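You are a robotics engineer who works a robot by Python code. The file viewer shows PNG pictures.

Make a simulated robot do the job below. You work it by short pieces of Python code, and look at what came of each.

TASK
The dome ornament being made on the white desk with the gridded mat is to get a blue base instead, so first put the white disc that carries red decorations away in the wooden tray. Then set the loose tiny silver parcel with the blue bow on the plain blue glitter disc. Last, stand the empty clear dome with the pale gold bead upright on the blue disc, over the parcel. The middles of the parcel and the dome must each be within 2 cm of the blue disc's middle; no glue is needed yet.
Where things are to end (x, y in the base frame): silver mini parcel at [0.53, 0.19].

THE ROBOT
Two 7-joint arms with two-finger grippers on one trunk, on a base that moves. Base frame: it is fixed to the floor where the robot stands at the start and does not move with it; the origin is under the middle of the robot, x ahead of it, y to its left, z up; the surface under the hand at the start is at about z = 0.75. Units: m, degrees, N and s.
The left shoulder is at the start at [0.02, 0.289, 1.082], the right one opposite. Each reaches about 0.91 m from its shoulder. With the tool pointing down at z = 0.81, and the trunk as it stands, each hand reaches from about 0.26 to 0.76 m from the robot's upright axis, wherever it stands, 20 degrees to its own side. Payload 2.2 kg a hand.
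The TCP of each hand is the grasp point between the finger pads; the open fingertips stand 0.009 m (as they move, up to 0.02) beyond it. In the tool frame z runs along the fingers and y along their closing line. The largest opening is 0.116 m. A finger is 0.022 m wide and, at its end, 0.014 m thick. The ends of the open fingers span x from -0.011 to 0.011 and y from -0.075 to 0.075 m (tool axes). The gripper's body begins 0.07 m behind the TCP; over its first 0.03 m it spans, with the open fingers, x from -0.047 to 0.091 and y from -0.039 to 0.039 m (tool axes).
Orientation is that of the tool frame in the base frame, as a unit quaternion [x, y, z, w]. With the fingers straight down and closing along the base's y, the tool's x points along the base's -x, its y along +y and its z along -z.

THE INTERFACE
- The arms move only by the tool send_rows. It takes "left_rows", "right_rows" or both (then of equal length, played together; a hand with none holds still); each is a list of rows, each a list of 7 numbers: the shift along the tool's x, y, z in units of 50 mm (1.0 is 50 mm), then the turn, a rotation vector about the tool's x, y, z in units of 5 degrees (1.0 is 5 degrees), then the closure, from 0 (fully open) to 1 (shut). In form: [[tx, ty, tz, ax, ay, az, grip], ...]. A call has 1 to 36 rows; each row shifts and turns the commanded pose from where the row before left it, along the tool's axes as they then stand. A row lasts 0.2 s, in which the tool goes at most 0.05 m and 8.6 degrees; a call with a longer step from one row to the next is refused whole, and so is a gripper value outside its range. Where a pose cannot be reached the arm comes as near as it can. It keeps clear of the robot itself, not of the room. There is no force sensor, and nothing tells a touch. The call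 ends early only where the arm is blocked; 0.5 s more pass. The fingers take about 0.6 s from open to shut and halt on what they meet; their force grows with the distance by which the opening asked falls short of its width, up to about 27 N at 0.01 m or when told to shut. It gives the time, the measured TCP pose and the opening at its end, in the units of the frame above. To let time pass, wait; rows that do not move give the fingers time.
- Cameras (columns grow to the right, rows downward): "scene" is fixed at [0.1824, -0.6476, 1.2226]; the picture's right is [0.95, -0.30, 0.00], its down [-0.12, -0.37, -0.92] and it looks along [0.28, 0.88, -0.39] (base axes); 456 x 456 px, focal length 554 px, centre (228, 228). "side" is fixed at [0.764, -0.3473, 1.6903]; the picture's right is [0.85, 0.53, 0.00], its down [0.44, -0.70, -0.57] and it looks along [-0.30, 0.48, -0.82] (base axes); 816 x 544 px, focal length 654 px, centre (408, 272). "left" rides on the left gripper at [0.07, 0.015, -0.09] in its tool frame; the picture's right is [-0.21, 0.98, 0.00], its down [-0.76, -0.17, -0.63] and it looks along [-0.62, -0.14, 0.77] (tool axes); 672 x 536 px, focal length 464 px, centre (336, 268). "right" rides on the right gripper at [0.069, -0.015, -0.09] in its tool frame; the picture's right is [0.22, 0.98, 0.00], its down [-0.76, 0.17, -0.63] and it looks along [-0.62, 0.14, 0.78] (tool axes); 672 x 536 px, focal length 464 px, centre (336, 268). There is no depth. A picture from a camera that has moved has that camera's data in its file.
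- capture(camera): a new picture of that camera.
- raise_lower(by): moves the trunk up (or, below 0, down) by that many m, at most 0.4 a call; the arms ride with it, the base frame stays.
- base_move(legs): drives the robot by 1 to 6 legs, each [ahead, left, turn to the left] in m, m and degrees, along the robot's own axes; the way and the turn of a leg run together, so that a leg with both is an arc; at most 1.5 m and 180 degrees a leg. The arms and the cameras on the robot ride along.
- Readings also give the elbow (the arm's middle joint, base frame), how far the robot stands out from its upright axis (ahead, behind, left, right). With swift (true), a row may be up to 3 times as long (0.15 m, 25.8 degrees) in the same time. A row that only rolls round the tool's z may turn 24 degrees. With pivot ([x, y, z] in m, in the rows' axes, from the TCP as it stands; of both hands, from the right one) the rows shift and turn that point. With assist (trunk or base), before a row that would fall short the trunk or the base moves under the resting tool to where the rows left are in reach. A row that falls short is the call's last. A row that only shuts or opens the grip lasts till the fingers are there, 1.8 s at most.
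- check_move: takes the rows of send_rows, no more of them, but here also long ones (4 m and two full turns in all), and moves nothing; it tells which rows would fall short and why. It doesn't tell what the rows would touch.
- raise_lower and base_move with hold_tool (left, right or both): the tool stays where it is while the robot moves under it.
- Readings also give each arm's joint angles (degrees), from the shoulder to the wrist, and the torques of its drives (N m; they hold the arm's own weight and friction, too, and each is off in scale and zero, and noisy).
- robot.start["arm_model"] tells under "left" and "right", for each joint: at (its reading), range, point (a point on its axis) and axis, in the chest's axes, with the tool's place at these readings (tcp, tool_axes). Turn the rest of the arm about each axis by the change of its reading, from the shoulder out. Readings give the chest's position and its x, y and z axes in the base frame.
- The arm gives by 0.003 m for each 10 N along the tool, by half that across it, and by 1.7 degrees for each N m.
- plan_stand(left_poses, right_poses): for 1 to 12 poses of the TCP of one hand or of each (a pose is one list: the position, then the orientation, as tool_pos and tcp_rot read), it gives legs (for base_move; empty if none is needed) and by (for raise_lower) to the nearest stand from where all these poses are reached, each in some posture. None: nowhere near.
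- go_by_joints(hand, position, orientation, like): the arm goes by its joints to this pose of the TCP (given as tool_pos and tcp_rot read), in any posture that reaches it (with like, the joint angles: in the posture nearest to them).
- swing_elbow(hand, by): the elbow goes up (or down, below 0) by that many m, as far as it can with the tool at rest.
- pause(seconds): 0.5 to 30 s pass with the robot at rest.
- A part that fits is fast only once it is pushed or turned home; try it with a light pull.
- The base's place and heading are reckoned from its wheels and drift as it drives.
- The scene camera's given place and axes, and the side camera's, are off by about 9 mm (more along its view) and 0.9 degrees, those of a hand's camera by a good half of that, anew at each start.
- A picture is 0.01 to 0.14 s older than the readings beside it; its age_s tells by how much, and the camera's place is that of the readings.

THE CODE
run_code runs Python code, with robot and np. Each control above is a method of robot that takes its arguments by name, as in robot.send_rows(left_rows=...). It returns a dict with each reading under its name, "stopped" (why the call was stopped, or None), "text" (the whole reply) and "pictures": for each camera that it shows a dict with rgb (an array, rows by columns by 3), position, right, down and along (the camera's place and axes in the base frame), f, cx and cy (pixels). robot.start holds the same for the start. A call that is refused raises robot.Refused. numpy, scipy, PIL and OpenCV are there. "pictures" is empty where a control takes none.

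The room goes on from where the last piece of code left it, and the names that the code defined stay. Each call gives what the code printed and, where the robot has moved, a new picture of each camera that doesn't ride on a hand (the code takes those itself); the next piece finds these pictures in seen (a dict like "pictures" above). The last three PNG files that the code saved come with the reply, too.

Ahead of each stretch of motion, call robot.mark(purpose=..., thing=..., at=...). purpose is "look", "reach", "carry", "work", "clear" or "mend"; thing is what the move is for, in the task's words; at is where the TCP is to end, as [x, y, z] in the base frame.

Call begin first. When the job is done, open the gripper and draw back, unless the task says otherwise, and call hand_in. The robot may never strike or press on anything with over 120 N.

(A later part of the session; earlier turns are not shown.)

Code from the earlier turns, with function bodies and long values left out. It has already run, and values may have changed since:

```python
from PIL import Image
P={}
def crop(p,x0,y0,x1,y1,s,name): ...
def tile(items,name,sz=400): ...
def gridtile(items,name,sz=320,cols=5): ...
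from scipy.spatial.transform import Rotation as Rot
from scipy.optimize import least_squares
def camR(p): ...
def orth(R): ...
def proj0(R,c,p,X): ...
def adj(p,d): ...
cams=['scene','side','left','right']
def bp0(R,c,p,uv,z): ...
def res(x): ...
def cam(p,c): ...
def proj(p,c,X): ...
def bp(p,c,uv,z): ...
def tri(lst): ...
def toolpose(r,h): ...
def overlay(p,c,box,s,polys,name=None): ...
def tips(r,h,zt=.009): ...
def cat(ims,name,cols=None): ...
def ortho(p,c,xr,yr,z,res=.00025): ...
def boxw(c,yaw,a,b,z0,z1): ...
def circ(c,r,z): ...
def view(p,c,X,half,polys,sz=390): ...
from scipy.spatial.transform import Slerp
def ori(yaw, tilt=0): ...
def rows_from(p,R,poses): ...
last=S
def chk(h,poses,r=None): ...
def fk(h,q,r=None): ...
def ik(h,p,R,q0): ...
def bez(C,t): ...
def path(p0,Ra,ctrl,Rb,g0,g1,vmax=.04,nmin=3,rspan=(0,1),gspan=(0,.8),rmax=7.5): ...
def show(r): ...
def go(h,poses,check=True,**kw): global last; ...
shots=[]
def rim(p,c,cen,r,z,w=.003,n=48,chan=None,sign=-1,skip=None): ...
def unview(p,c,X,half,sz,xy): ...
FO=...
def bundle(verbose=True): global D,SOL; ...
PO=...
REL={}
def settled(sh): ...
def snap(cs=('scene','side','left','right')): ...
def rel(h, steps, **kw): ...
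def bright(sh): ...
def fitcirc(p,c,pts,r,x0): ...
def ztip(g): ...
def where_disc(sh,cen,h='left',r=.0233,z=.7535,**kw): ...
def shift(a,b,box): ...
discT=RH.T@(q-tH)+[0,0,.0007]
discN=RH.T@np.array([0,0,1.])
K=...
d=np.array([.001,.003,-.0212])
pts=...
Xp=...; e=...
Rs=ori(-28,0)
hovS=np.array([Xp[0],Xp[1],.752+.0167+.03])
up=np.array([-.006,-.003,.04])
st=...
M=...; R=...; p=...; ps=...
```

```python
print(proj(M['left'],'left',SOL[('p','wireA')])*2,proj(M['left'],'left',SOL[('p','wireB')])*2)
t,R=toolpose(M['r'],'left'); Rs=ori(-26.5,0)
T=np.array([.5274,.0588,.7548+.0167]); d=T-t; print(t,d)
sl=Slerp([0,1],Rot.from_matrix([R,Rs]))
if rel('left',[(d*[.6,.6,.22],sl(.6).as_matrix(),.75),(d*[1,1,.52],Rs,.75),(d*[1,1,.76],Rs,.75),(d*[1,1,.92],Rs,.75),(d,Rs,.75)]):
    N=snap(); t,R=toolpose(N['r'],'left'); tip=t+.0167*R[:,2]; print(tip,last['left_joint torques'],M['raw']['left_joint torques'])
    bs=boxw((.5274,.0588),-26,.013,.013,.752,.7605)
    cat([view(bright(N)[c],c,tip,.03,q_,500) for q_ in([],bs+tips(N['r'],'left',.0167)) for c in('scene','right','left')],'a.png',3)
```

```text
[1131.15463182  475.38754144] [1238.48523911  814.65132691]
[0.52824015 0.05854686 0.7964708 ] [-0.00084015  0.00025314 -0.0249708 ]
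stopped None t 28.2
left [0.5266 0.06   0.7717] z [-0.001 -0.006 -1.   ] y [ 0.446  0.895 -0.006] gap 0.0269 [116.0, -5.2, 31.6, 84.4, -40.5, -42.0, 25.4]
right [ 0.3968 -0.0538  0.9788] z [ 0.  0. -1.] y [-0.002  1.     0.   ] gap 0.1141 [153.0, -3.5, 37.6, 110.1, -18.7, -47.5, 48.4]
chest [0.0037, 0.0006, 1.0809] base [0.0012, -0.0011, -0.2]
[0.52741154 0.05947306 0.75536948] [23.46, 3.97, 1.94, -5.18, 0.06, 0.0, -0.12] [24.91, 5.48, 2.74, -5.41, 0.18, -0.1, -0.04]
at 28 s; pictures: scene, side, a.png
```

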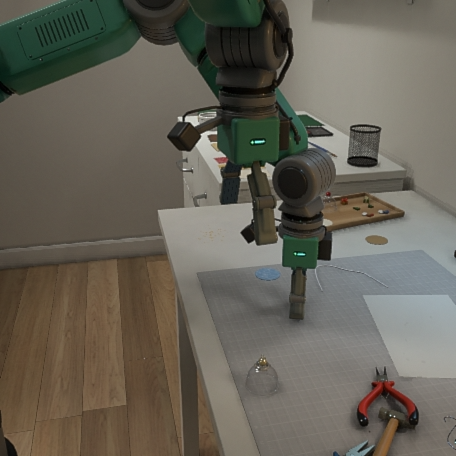

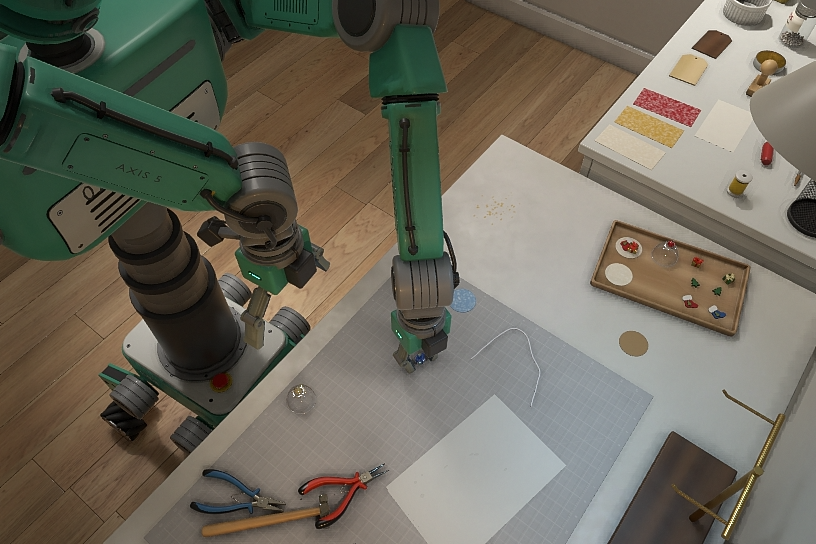

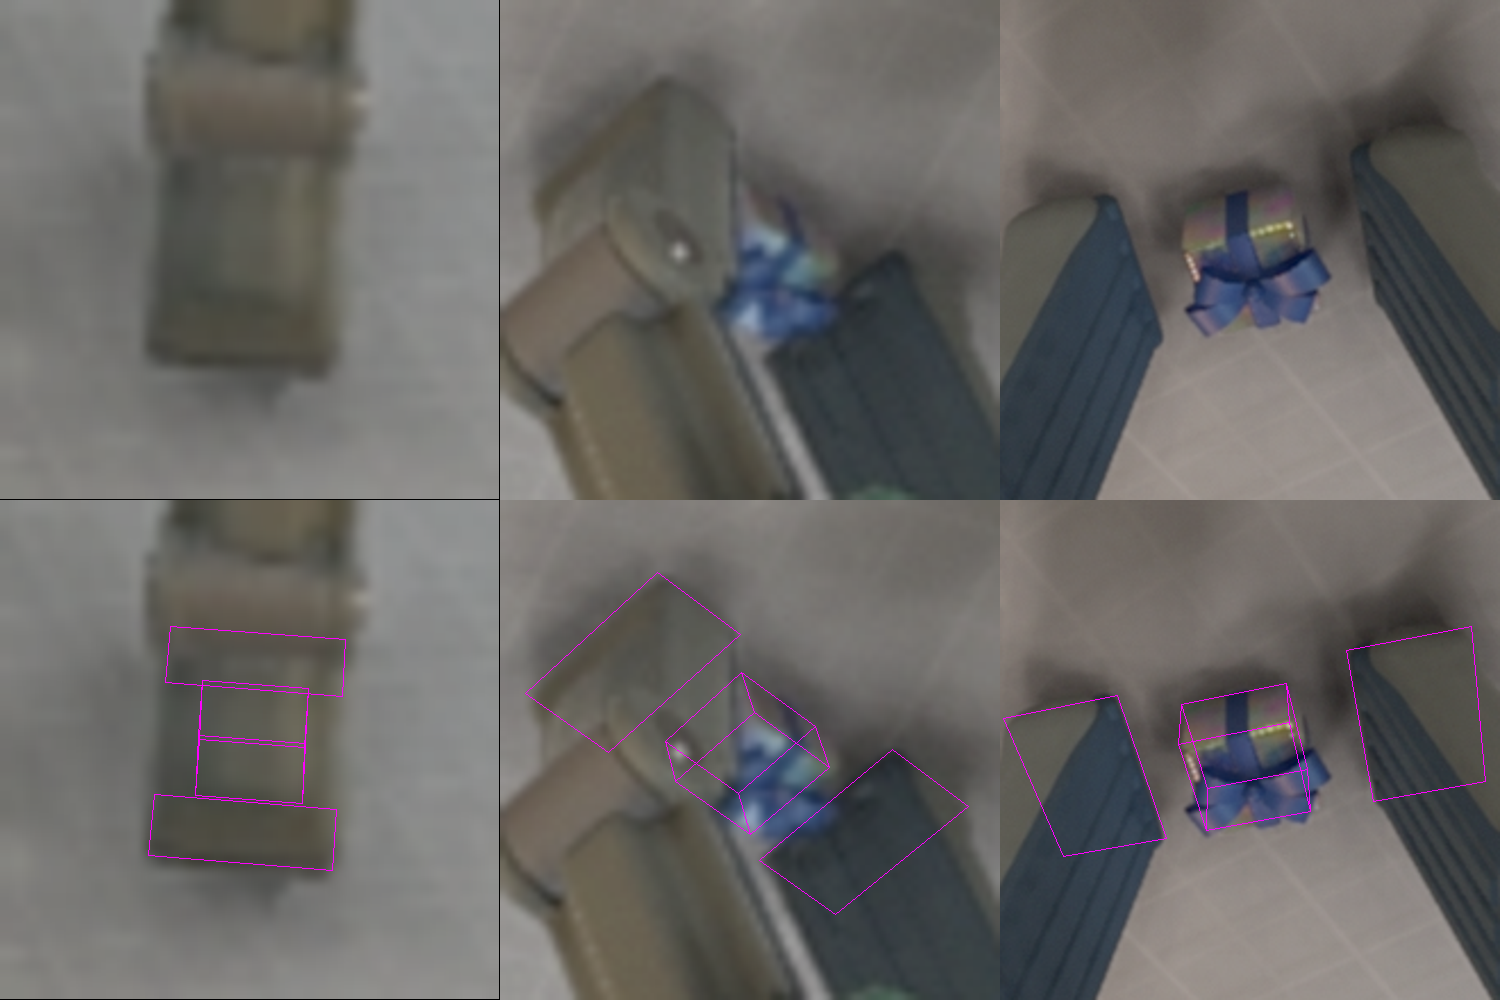

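```python
d=np.array([0,0,-.0006]); p,R=toolpose(last,'left')
if rel('left',[(d,R,.80),(d,R,.85),(d,R,.895),(d,R,.895)]):
    O=snap(); t,R=toolpose(O['r'],'left'); tip=t+.0157*R[:,2]; print(tip,last['left_joint torques'])
    cat([view(bright(O)[c],c,tip,.03,q_,500) for q_ in([],bs+tips(O['r'],'left',.0157)) for c in('side','right','left')],'a.png',3)
    for p_,c in[(P['left'],'left'),(P['side'],'side'),(P['scene'],'scene')]:
        pts=rim(p_,c,(.5285,.1932),.0235,.7532,w=.004,n=90,chan=lambda a:a[...,2]-a[...,0]); X=np.array([bp(p_,c,u,.7532)[:2] for u in pts])
        s=least_squares(lambda a:(np.linalg.norm(X-a[:2],axis=1)-a[2])/.0003,[.5285,.1932,.0235],loss='cauchy',x_scale=.001); print(c,s.x)
```

```text
stopped None t 30.0
left [0.5267 0.0591 0.7717] z [-0.004 -0.001 -1.   ] y [ 0.444  0.896 -0.003] gap 0.0131 [115.8, -5.4, 31.6, 84.0, -40.5, -42.3, 25.3]
right [ 0.3967 -0.0535  0.9787] z [ 0.    -0.002 -1.   ] y [-0.002  1.    -0.002] gap 0.1141 [153.0, -3.5, 37.6, 110.1, -18.7, -47.5, 48.4]
chest [0.0033, 0.001, 1.0809] base [0.0012, -0.0011, -0.2]
[0.52857114 0.05968889 0.75624364] [23.17, 4.11, 2.73, -4.74, 0.18, 0.37, -0.01]
left [0.52939619 0.19289024 0.02325394]
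side [0.52917157 0.19298108 0.0232594 ]
scene [0.52910034 0.19262452 0.02324902]
at 30 s; pictures: scene, side, a.png
```

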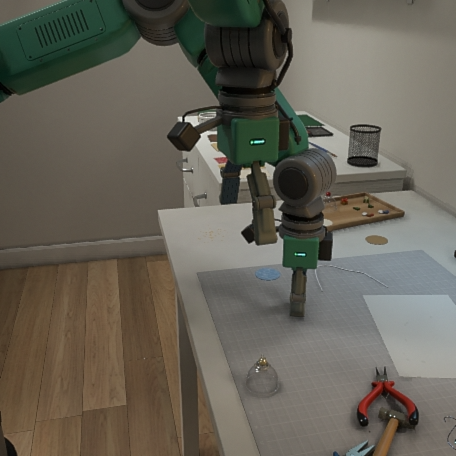

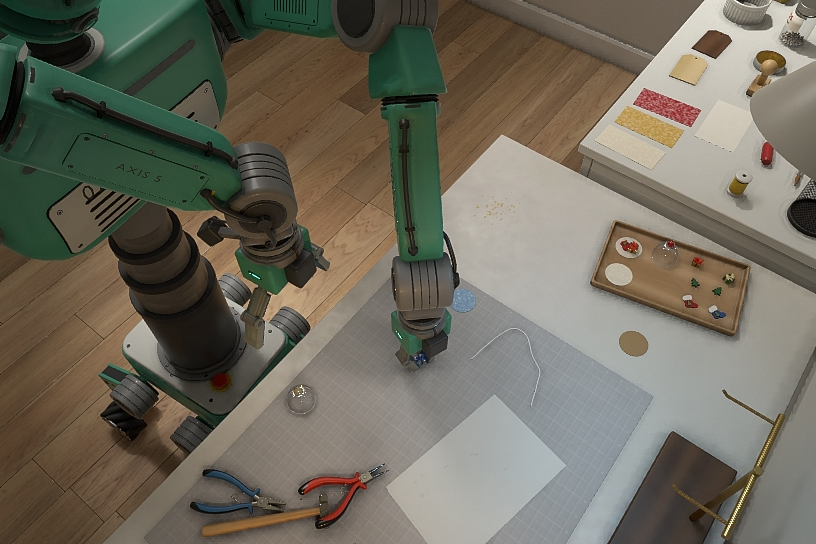

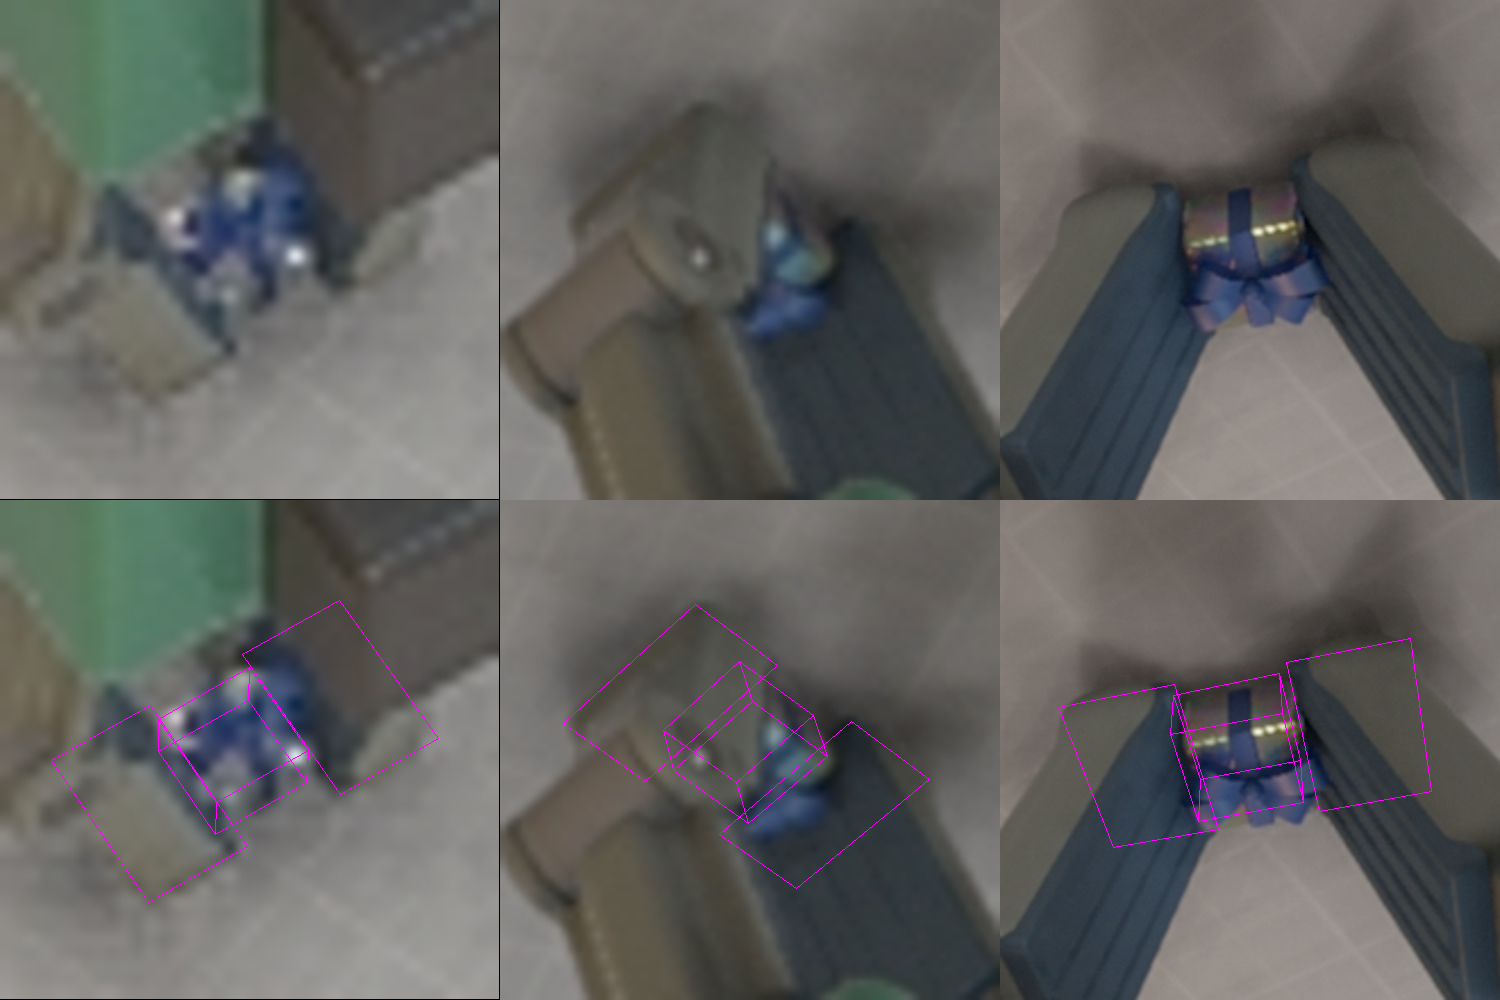

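```python
blue=np.array([.5292,.1929,.7532])
robot.mark(purpose='carry',thing='silver parcel with blue bow',at=[.529,.193,.773])
p,R=toolpose(last,'left'); Rb=ori(-20,0)
hov=p+[blue[0]-.5278,blue[1]-.0593,.016]
ps=path(p,R,[p+[0,0,.045],hov+[0,-.02,.03],hov],Rb,.895,.895,vmax=.03,rspan=(.15,.9)); print(len(ps),[round(a[0][2],3) for a in ps])
if go('left',ps):
    Q=snap(); t,R=toolpose(Q['r'],'left')
    qb,tip=where_disc(Q,blue,z=.7532,chan=lambda a:a[...,2]-a[...,0])
    print(shift(O['left'],Q['left'],(322,205,365,260)))
    cat([view(bright(Q)[c],c,tip-[0,0,.006],.04,[circ(qb,.0233,qb[2])],600) for c in('scene','side','right','left')],'a.png',2)
```

```text
7 [np.float64(0.784), np.float64(0.8), np.float64(0.807), np.float64(0.808), np.float64(0.803), np.float64(0.795), np.float64(0.788)]
stopped None t 32.6
left [0.5287 0.1936 0.7873] z [ 0.  0. -1.] y [0.344 0.939 0.   ] gap 0.0131 [121.7, 8.6, 24.5, 95.0, -43.6, -38.1, 22.9]
right [ 0.3967 -0.0535  0.9782] z [ 0.    -0.002 -1.   ] y [-0.002  1.    -0.002] gap 0.1141 [153.0, -3.4, 37.6, 110.1, -18.7, -47.6, 48.4]
chest [0.0049, 0.0011, 1.0797] base [0.0012, -0.0011, -0.2]
disc [0.5296 0.1925 0.7522] 67 99 tip [0.5295 0.1923 0.7706] tip-disc [-0.0001 -0.0002  0.0184]
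(array([0.51, 0.93]), 0.732)
at 33 s; pictures: scene, side, a.png
```

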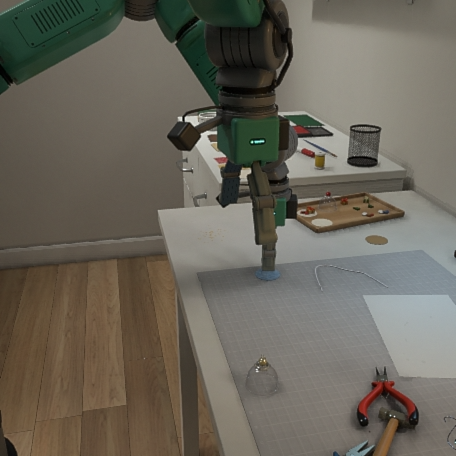

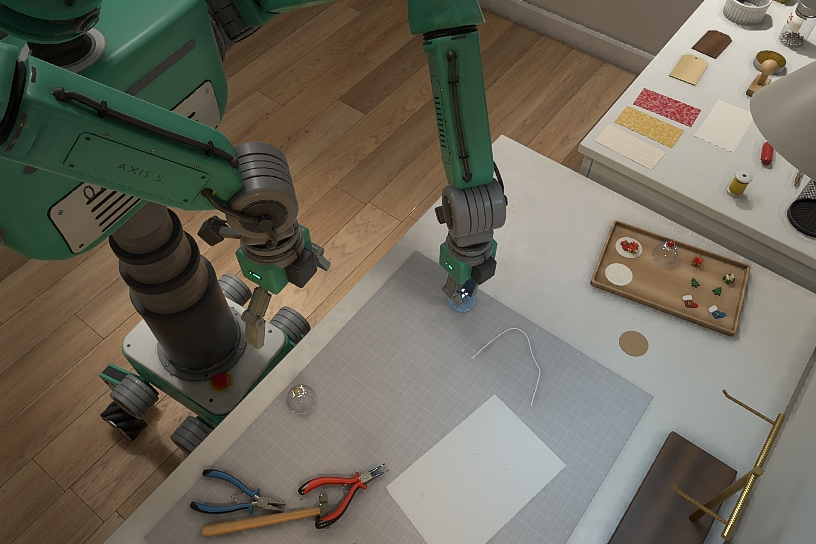

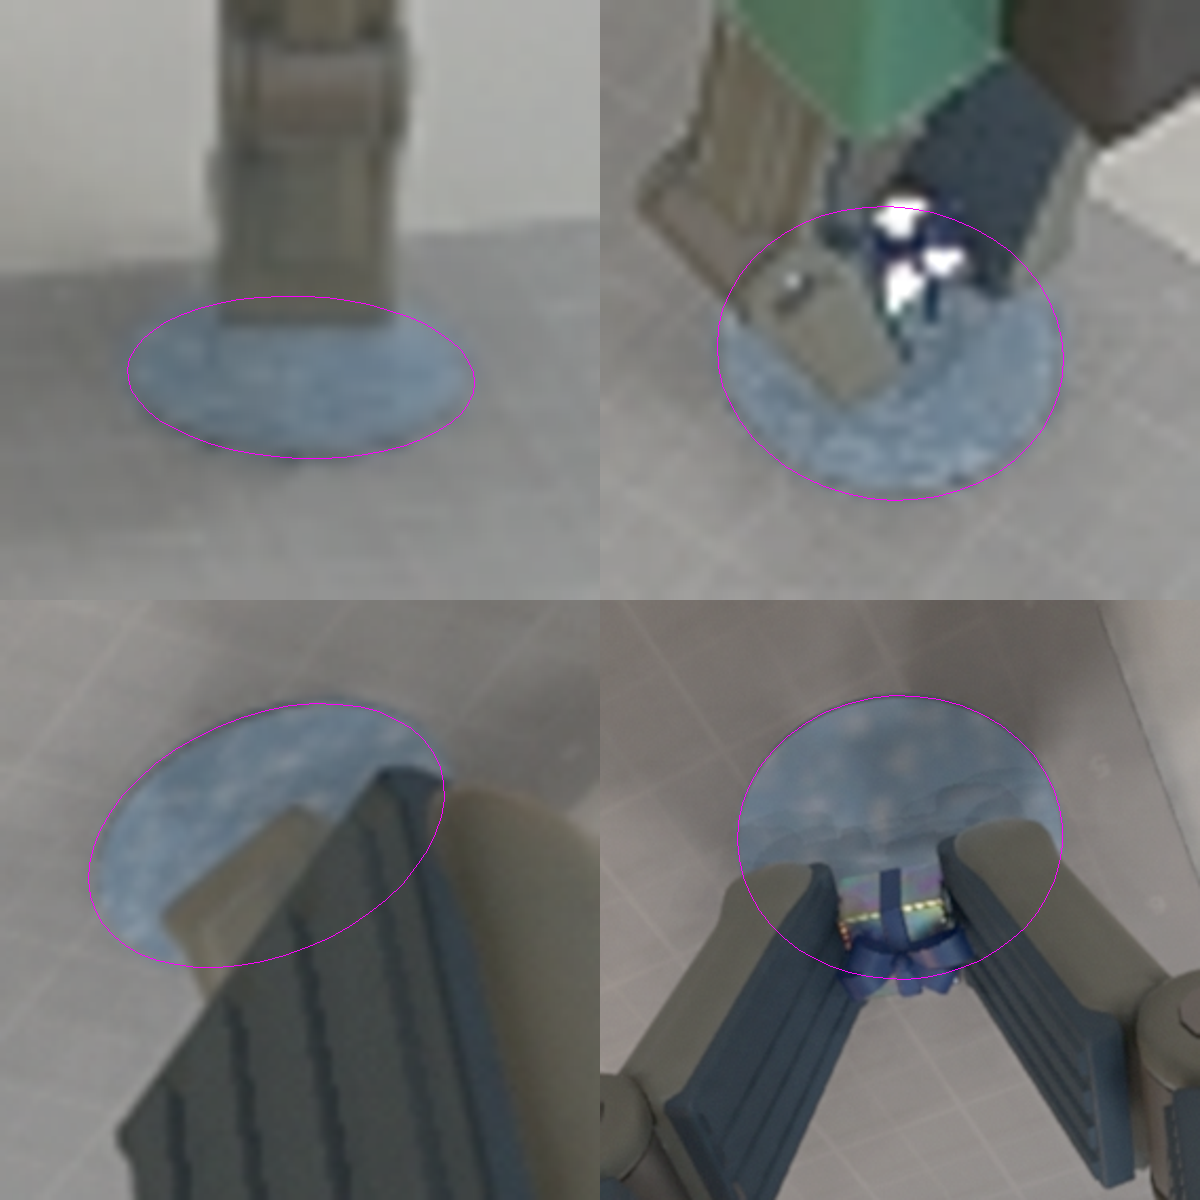

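```python
d=np.array([-.0003,0,-.0143]); p,R=toolpose(last,'left')
if rel('left',[(d*.33,R,.895),(d*.66,R,.895),(d*.9,R,.895),(d,R,.895)]):
    U=snap(); qb,tip=where_disc(U,blue,z=.7527,chan=lambda a:a[...,2]-a[...,0]); print(last['left_joint torques'])
    cat([view(bright(U)[c],c,tip-[0,0,.003],.035,[circ(qb,.0233,qb[2])],520) for c in('scene','side','left')],'a.png',3)
    # where would the blue disc show in the left camera from candidate waiting poses
    for pos,yaw in[((.46,.37,.90),-20),((.47,.37,.93),-30),((.45,.36,.93),-35)]:
        Rr=ori(yaw,0); c_=np.array(pos)+Rr@REL['left'][0]; print(pos,yaw,proj0(Rr@REL['left'][1],c_,U['left'],blue).round())
```

```text
stopped None t 33.9
left [0.5274 0.1926 0.7733] z [ 0.002 -0.    -1.   ] y [0.344 0.939 0.   ] gap 0.0131 [120.2, 7.9, 23.9, 94.5, -43.8, -36.7, 23.2]
right [ 0.3966 -0.0535  0.9783] z [ 0.    -0.002 -1.   ] y [-0.002  1.    -0.002] gap 0.1141 [153.0, -3.4, 37.6, 110.1, -18.7, -47.6, 48.4]
chest [0.0048, 0.0011, 1.0797] base [0.0012, -0.0011, -0.2]
disc [0.5287 0.1919 0.7545] 71 111 tip [0.5287 0.1911 0.7585] tip-disc [-0.     -0.0008  0.004 ]
[24.63, 1.23, 2.48, -4.04, 0.11, 0.03, 0.04]
(0.46, 0.37, 0.9) -20 [176. 302.]
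(0.47, 0.37, 0.93) -30 [217. 284.]
(0.45, 0.36, 0.93) -35 [266. 297.]
at 34 s; pictures: scene, side, a.png
```

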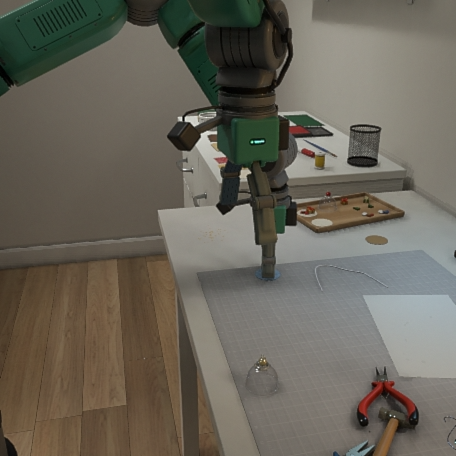

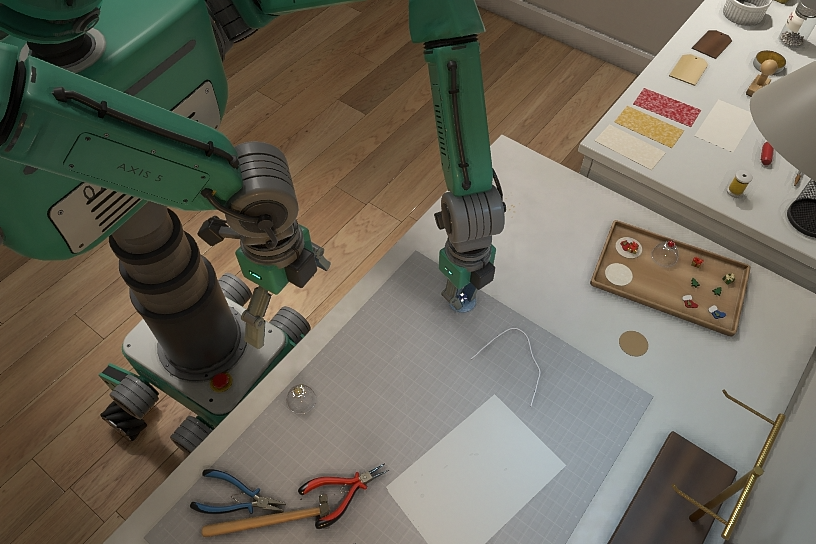

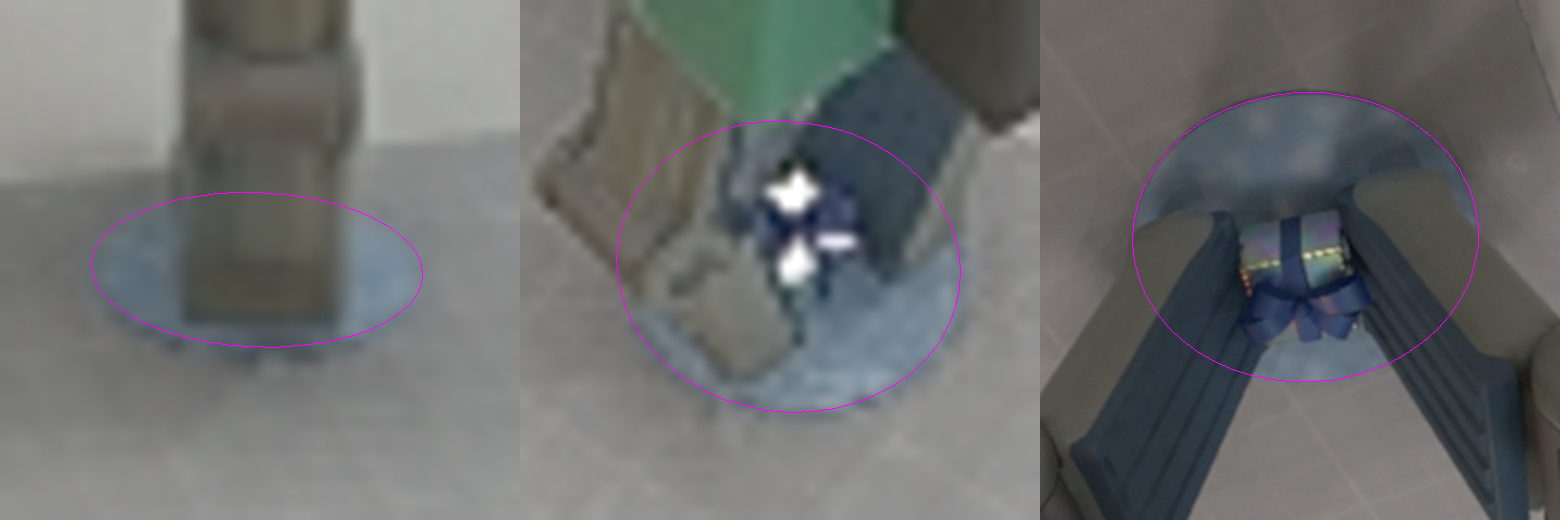

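```python
p,R=toolpose(last,'left'); park=np.array([.46,.39,.94])
st=[(p,R,.83),(p,R,.77),(p+[0,0,.002],R,.77),(p+[0,0,.012],R,.77)]
ps=path(p+[0,0,.012],R,[p+[0,0,.10],park+[.02,-.08,-.01],park],R,.77,0,vmax=.04,gspan=(.15,.9))
print(len(ps))
robot.mark(purpose='clear',thing='silver parcel with blue bow',at=list(map(float,park)))
if go('left',st+ps):
    V=snap()
    cat([view(bright(V)[c],c,blue,.035,[circ(blue,.0233,.7532)],400) for c in cams],'a.png',4)
    Xb,e=tri([(P['scene'],'scene',(262.7,361.5)),(P['side'],'side',(298.5,391.5)),(P['right'],'right',(265.5,57))]); print('bead',Xb,e)
    cat([ortho(bright(V)[c],c,(.375,.445),(-.128,-.058),.752,.00014) for c in('scene','side','right')],'c.png',3)
    for y0,y1,tl in[(25,40,10),(30,43,10),(35,45,9),(35,45,11),(25,30,11)]:
        print(y0,y1,tl,chk('right',[((.40,-.097,.83),ori(y0,tl),.4),((.405,-.094,.773),ori(y0,tl),.4),((.41,-.08,.81),ori(y0,tl),.4),((.47,.05,.82),ori((y0+y1)/2,tl),.4),((.527,.191,.81),ori(y1,tl),.4),((.527,.191,.773),ori(y1,tl),.4),((.52,.185,.83),ori(y1,tl),.4)]))
```

```text
10
stopped None t 37.4
left [0.4596 0.39   0.9399] z [ 0.008  0.001 -1.   ] y [0.345 0.939 0.003] gap 0.1132 [151.8, 34.8, 11.4, 110.7, -47.5, -52.9, 6.3]
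right [ 0.3967 -0.0533  0.9781] z [ 0.    -0.002 -1.   ] y [-0.002  1.    -0.002] gap 0.1141 [152.9, -3.3, 37.5, 110.2, -18.8, -47.4, 48.2]
chest [0.0037, 0.0022, 1.0805] base [0.0012, -0.0011, -0.2]
bead [ 0.4088397  -0.09360822  0.78768542] [[0.2, 0.6], [-0.2, -0.6], [-0.3, 1.2]]
25 40 10 every row is in reach
30 43 10 every row is in reach
35 45 9 every row is in reach
35 45 11 every row is in reach
25 30 11 every row is in reach
at 37 s; pictures: scene, side, a.png, c.png
```

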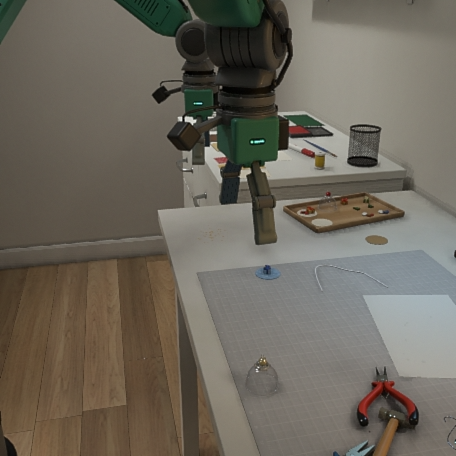

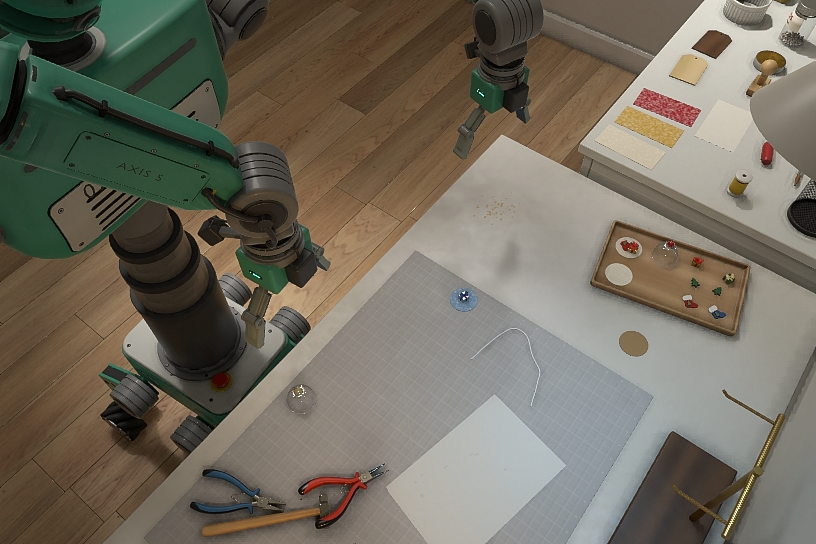

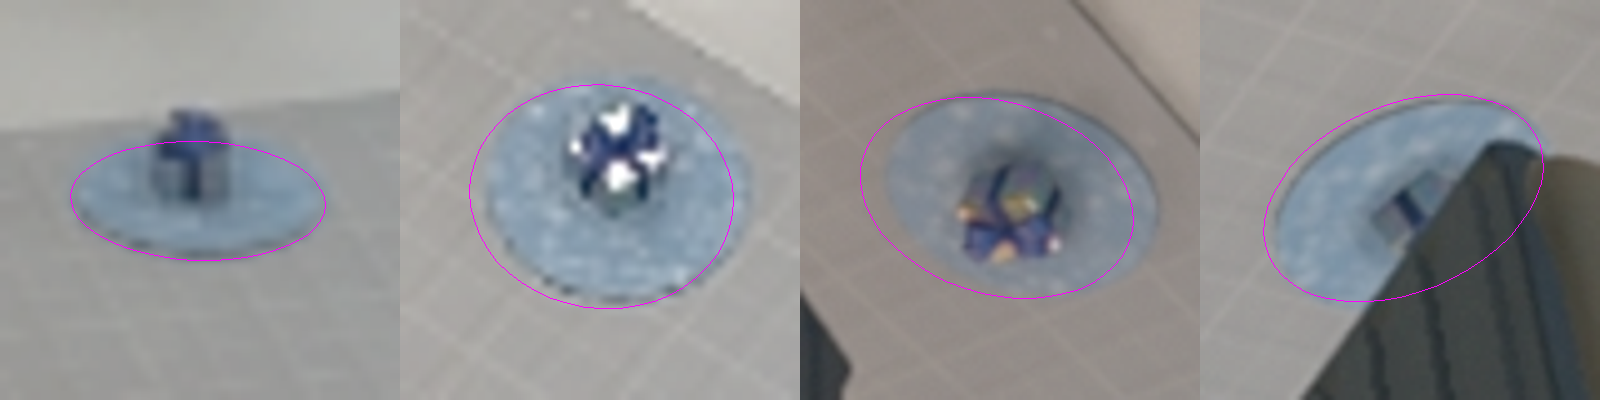

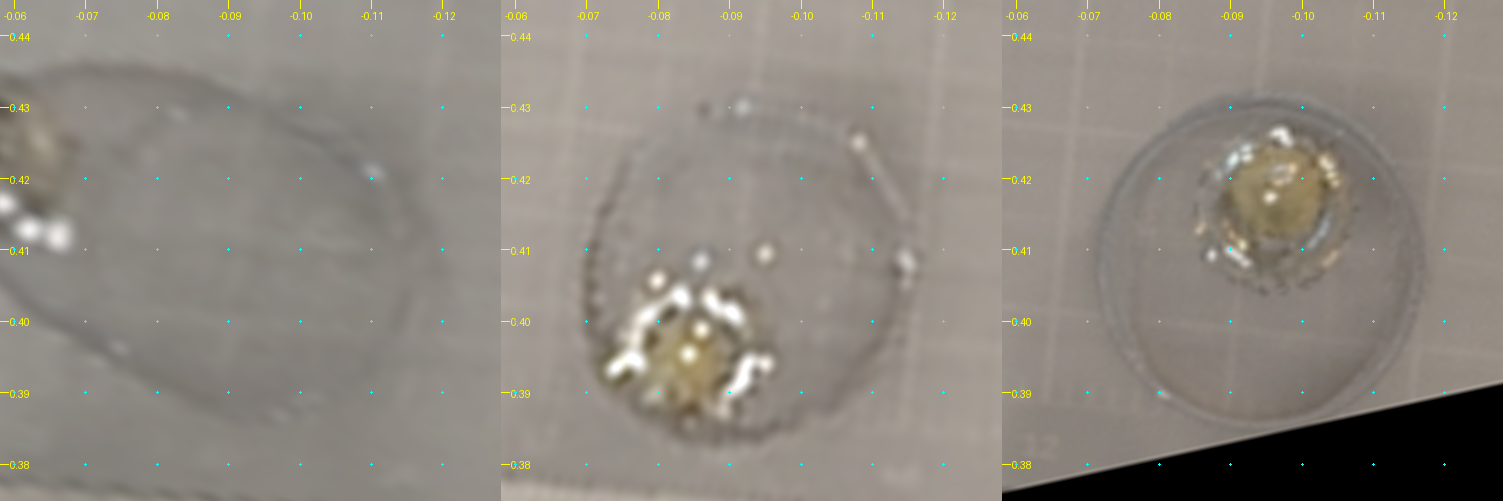

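```python
dome=np.array([.4088,-.0938,.752])
Rd=ori(33,9); zt=Rd[:,2]
Td=dome+[0,0,.0035]-.02*zt; hov=Td-.035*zt
p,R=toolpose(last,'right')
ps=path(p,R,[(.392,-.085,.93),hov-.04*zt,hov],Rd,0,.48,vmax=.035,rspan=(0,.85)); print(len(ps),Td)
robot.mark(purpose='reach',thing='clear dome with pale gold bead',at=list(map(float,Td)))
if go('right',ps):
    W=snap(); t,R=toolpose(W['r'],'right')
    overlay(bright(W)['right'],'right',(0,0,672,536),2,tips(W['r'],'right',.017)+[circ(dome,.0225,.752)],'r.png')
    cat([view(bright(W)[c],c,dome+[0,0,.022],.06,tips(W['r'],'right',.017),600) for c in('scene','side')],'a.png')
    cat([ortho(bright(W)['right'],'right',(.375,.445),(-.128,-.058),z,.00011) for z in(.752,.7877)],'c.png')
```

```text
7 [ 0.40617606 -0.09550401  0.77525377]
stopped None t 39.8
left [0.4595 0.3898 0.9394] z [ 0.009  0.004 -1.   ] y [0.347 0.938 0.007] gap 0.1132 [151.8, 34.7, 11.4, 110.8, -47.5, -52.8, 6.4]
right [ 0.4007 -0.0994  0.8117] z [ 0.13   0.088 -0.988] y [-0.546  0.838  0.003] gap 0.0589 [138.8, -10.8, 23.2, 122.3, -41.2, -8.7, 31.2]
chest [0.0039, 0.0022, 1.0805] base [0.0012, -0.0011, -0.2]
at 40 s; pictures: scene, side, r.png, a.png, c.png
```

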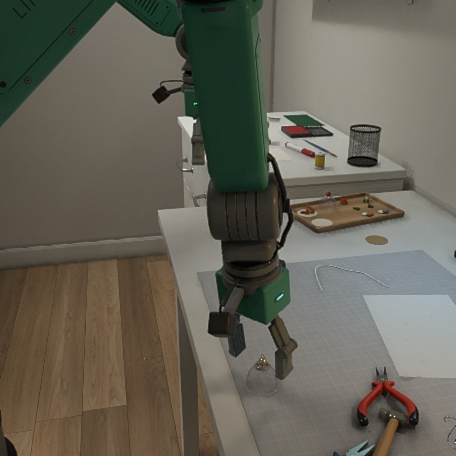

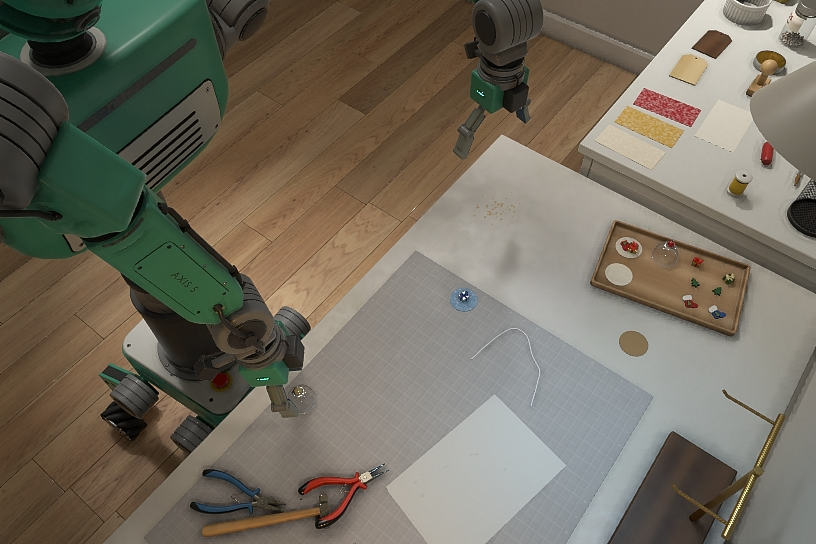

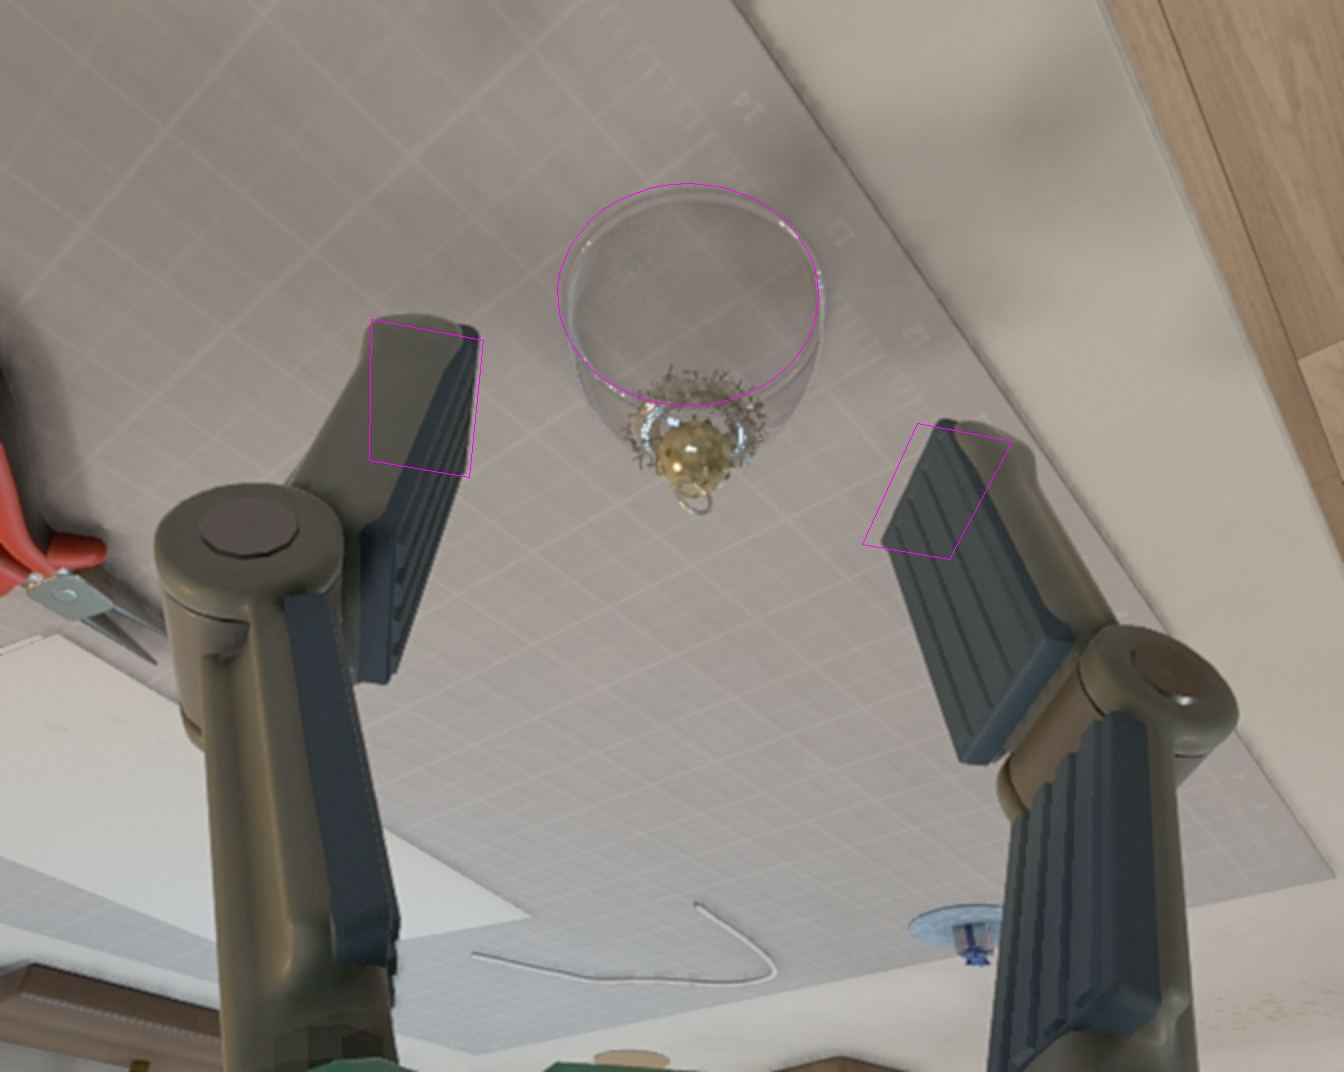

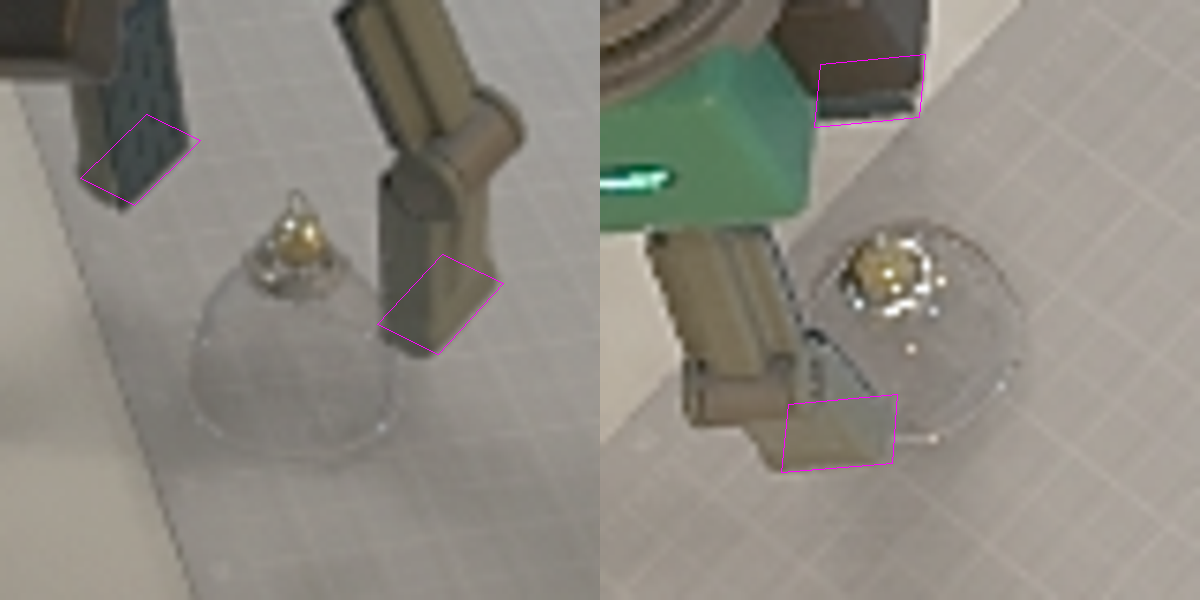

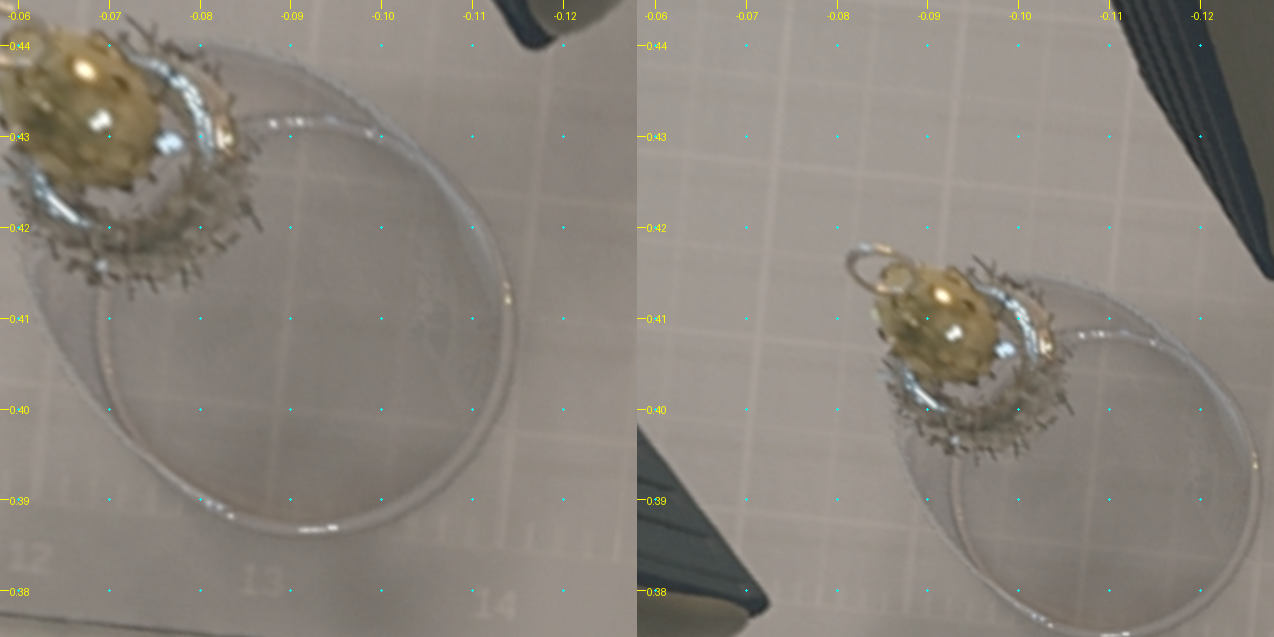

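```python
si=[i for i,s_ in enumerate(shots) if s_ is W][0]; pw=bright(W)['right']
cand=[('f+-',(240,164.5)),('f--',(234.5,231)),('f++',(468.5,209.5)),('f-+',(440.5,271.5)),('papA',(265.5,458.3)),('wireA',(347,451.5)),('wireB',(235.5,477)),('matA',(668,438.5)),('papC',(26,316.5)),('bead',(347,228.5))]
gridtile([(pw,uv,14 if k!='bead' else 30,k) for k,uv in cand],'a.png')
gridtile([(bright(W)[c],uv,8,'bead '+c) for c,uv in[('scene',(262.7,361.5)),('side',(298.5,391.5))]]+[(P['right'],(265.5,57),20,'bead r0')],'b.png',cols=3,sz=400)
```

```text
at 40 s; pictures: a.png, b.png
```

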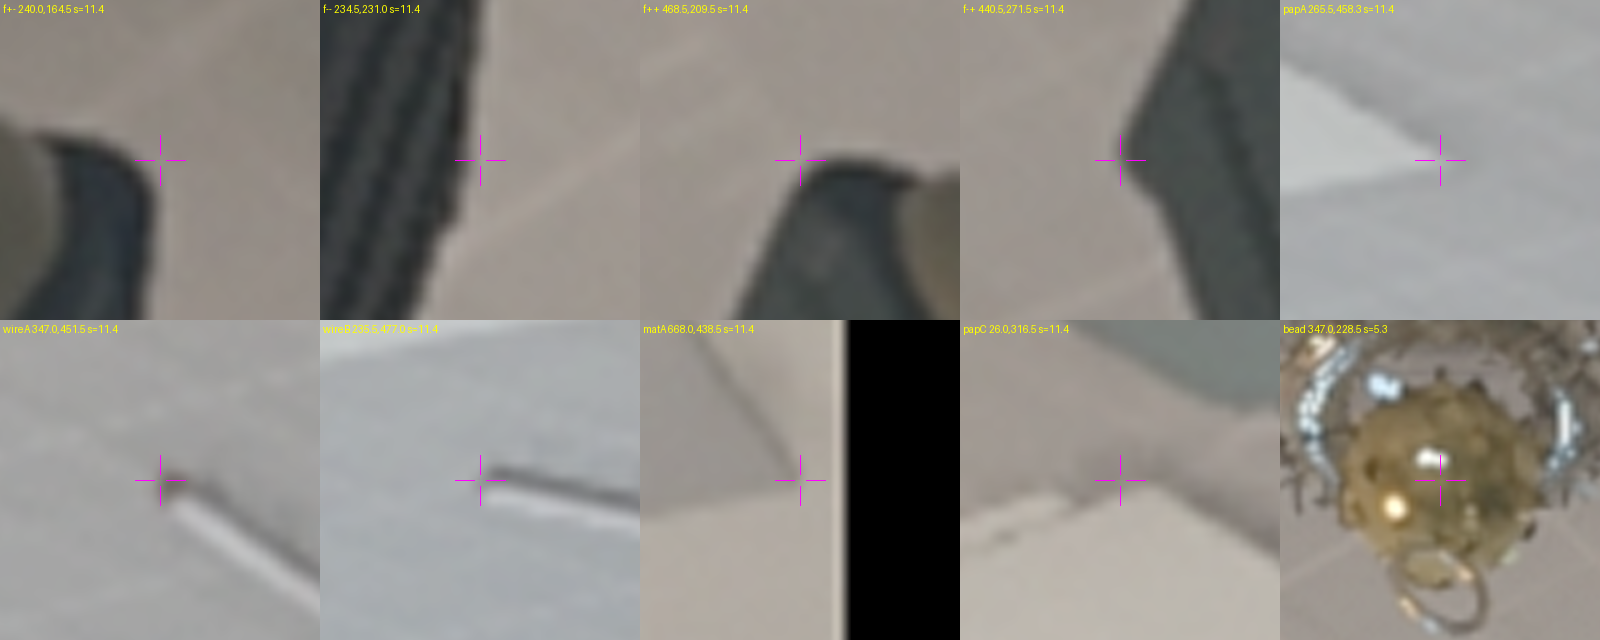

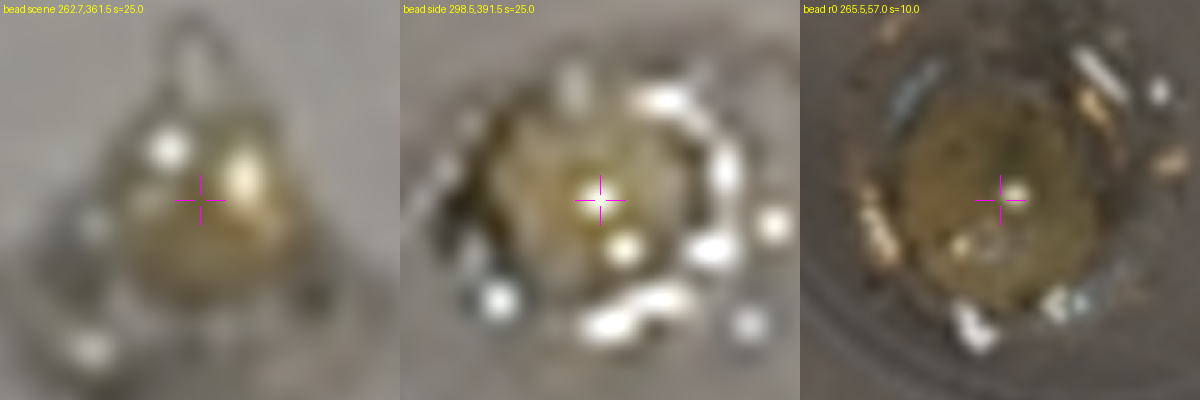

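```python
PO+=[(si,'right','papA',(265.7,458.5)),(si,'right','wireA',(347.5,452.5)),(si,'right','wireB',(236,477.5)),(si,'right','matA',(668,438.7)),(si,'right','papC',(28.5,316.5)),
     (si,'right','bead',(347,229.3)),(0,'scene','bead',(262.7,361.8)),(0,'side','bead',(297.8,391.3)),(0,'right','bead',(265.3,57))]
FO+=[(si,'right','right',1,-1,(239.8,164)),(si,'right','right',-1,-1,(232.3,236)),(si,'right','right',1,1,(468.7,209.3)),(si,'right','right',-1,1,(440,271.5))]
FO+=[(si,'scene','right',1,1,unview(bright(W)['scene'],'scene',dome+[0,0,.022],.06,600,(124,211))),(si,'scene','right',-1,1,unview(bright(W)['scene'],'scene',dome+[0,0,.022],.06,600,(189,148)))]
bundle()
t,R=toolpose(W['r'],'right'); print(t)
cat([ortho(bright(W)['right'],'right',(.375,.445),(-.128,-.058),z,.00011) for z in(.7525,SOL[('p','bead')][2])],'c.png')
```

```text
cost 35.716731961176095 474
scene [ 4.4 -6.7  4.8] [-0.34  0.    0.08]
side [0.6 2.8 3.1] [-0.24 -0.23  0.1 ]
left [-1.7 -2.1  0.8] [ 0.1  -0.03  0.3 ]
right [-4.6 -0.5  1.9] [-0.15  0.66  0.26]
z0 [0.7534] [0.0016]
w [0.0111] [0.0001]
('p', 'bead') [ 0.4088 -0.093   0.7893] [0.0007 0.0006 0.0016]
('p', 'blue') [0.528  0.1933 0.7544] [0.001  0.0007 0.0018]
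('p', 'brown') [0.8019 0.2691 0.7521] [0.0015 0.0011 0.0017]
('p', 'matA') [0.4069 0.2416 0.7527] [0.0009 0.0007 0.0017]
('p', 'matB') [0.8613 0.1974 0.7532] [0.0015 0.0011 0.0017]
('p', 'papA') [0.6541 0.0715 0.7544] [0.0009 0.0007 0.0016]
('p', 'papB') [0.7921 0.0284 0.7544] [0.0012 0.001  0.0017]
('p', 'papC') [ 0.59   -0.1346  0.7539] [0.0007 0.0008 0.0016]
('p', 'wdisc') [0.7315 0.3804 0.7562] [0.0016 0.0011 0.002 ]
('p', 'wireA') [0.5949 0.1045 0.7549] [0.0008 0.0006 0.0016]
('p', 'wireB') [0.7096 0.0824 0.755 ] [0.0011 0.0008 0.0017]
('c', 'deco') [ 0.5869 -0.0476  0.7548  0.0231] [0.0007 0.0006 0.0016 0.0001]
('h', (0, 'left')) [ 0.  -0.1  0.1] [ 0.03  0.01 -0.04]
('h', (0, 'right')) [ 0.1  0.3 -0. ] [ 0.08 -0.03 -0.08]
('h', (1, 'left')) [ 0.   0.4 -0.1] [-0.01 -0.01  0.  ]
('h', (1, 'right')) [ 0.1 -0.4  0.2] [-0.01 -0.07  0.02]
('h', (17, 'right')) [-0.4 -0.1 -0.3] [-0.04  0.08  0.04]
('f', (1, 'left')) [0.0165 0.0007] [0.0017 0.0004]
('f', (17, 'right')) [0.0177 0.003 ] [0.0017 0.0007]
[ 0.40235632 -0.09863005  0.8108741 ]
at 40 s; pictures: c.png
```

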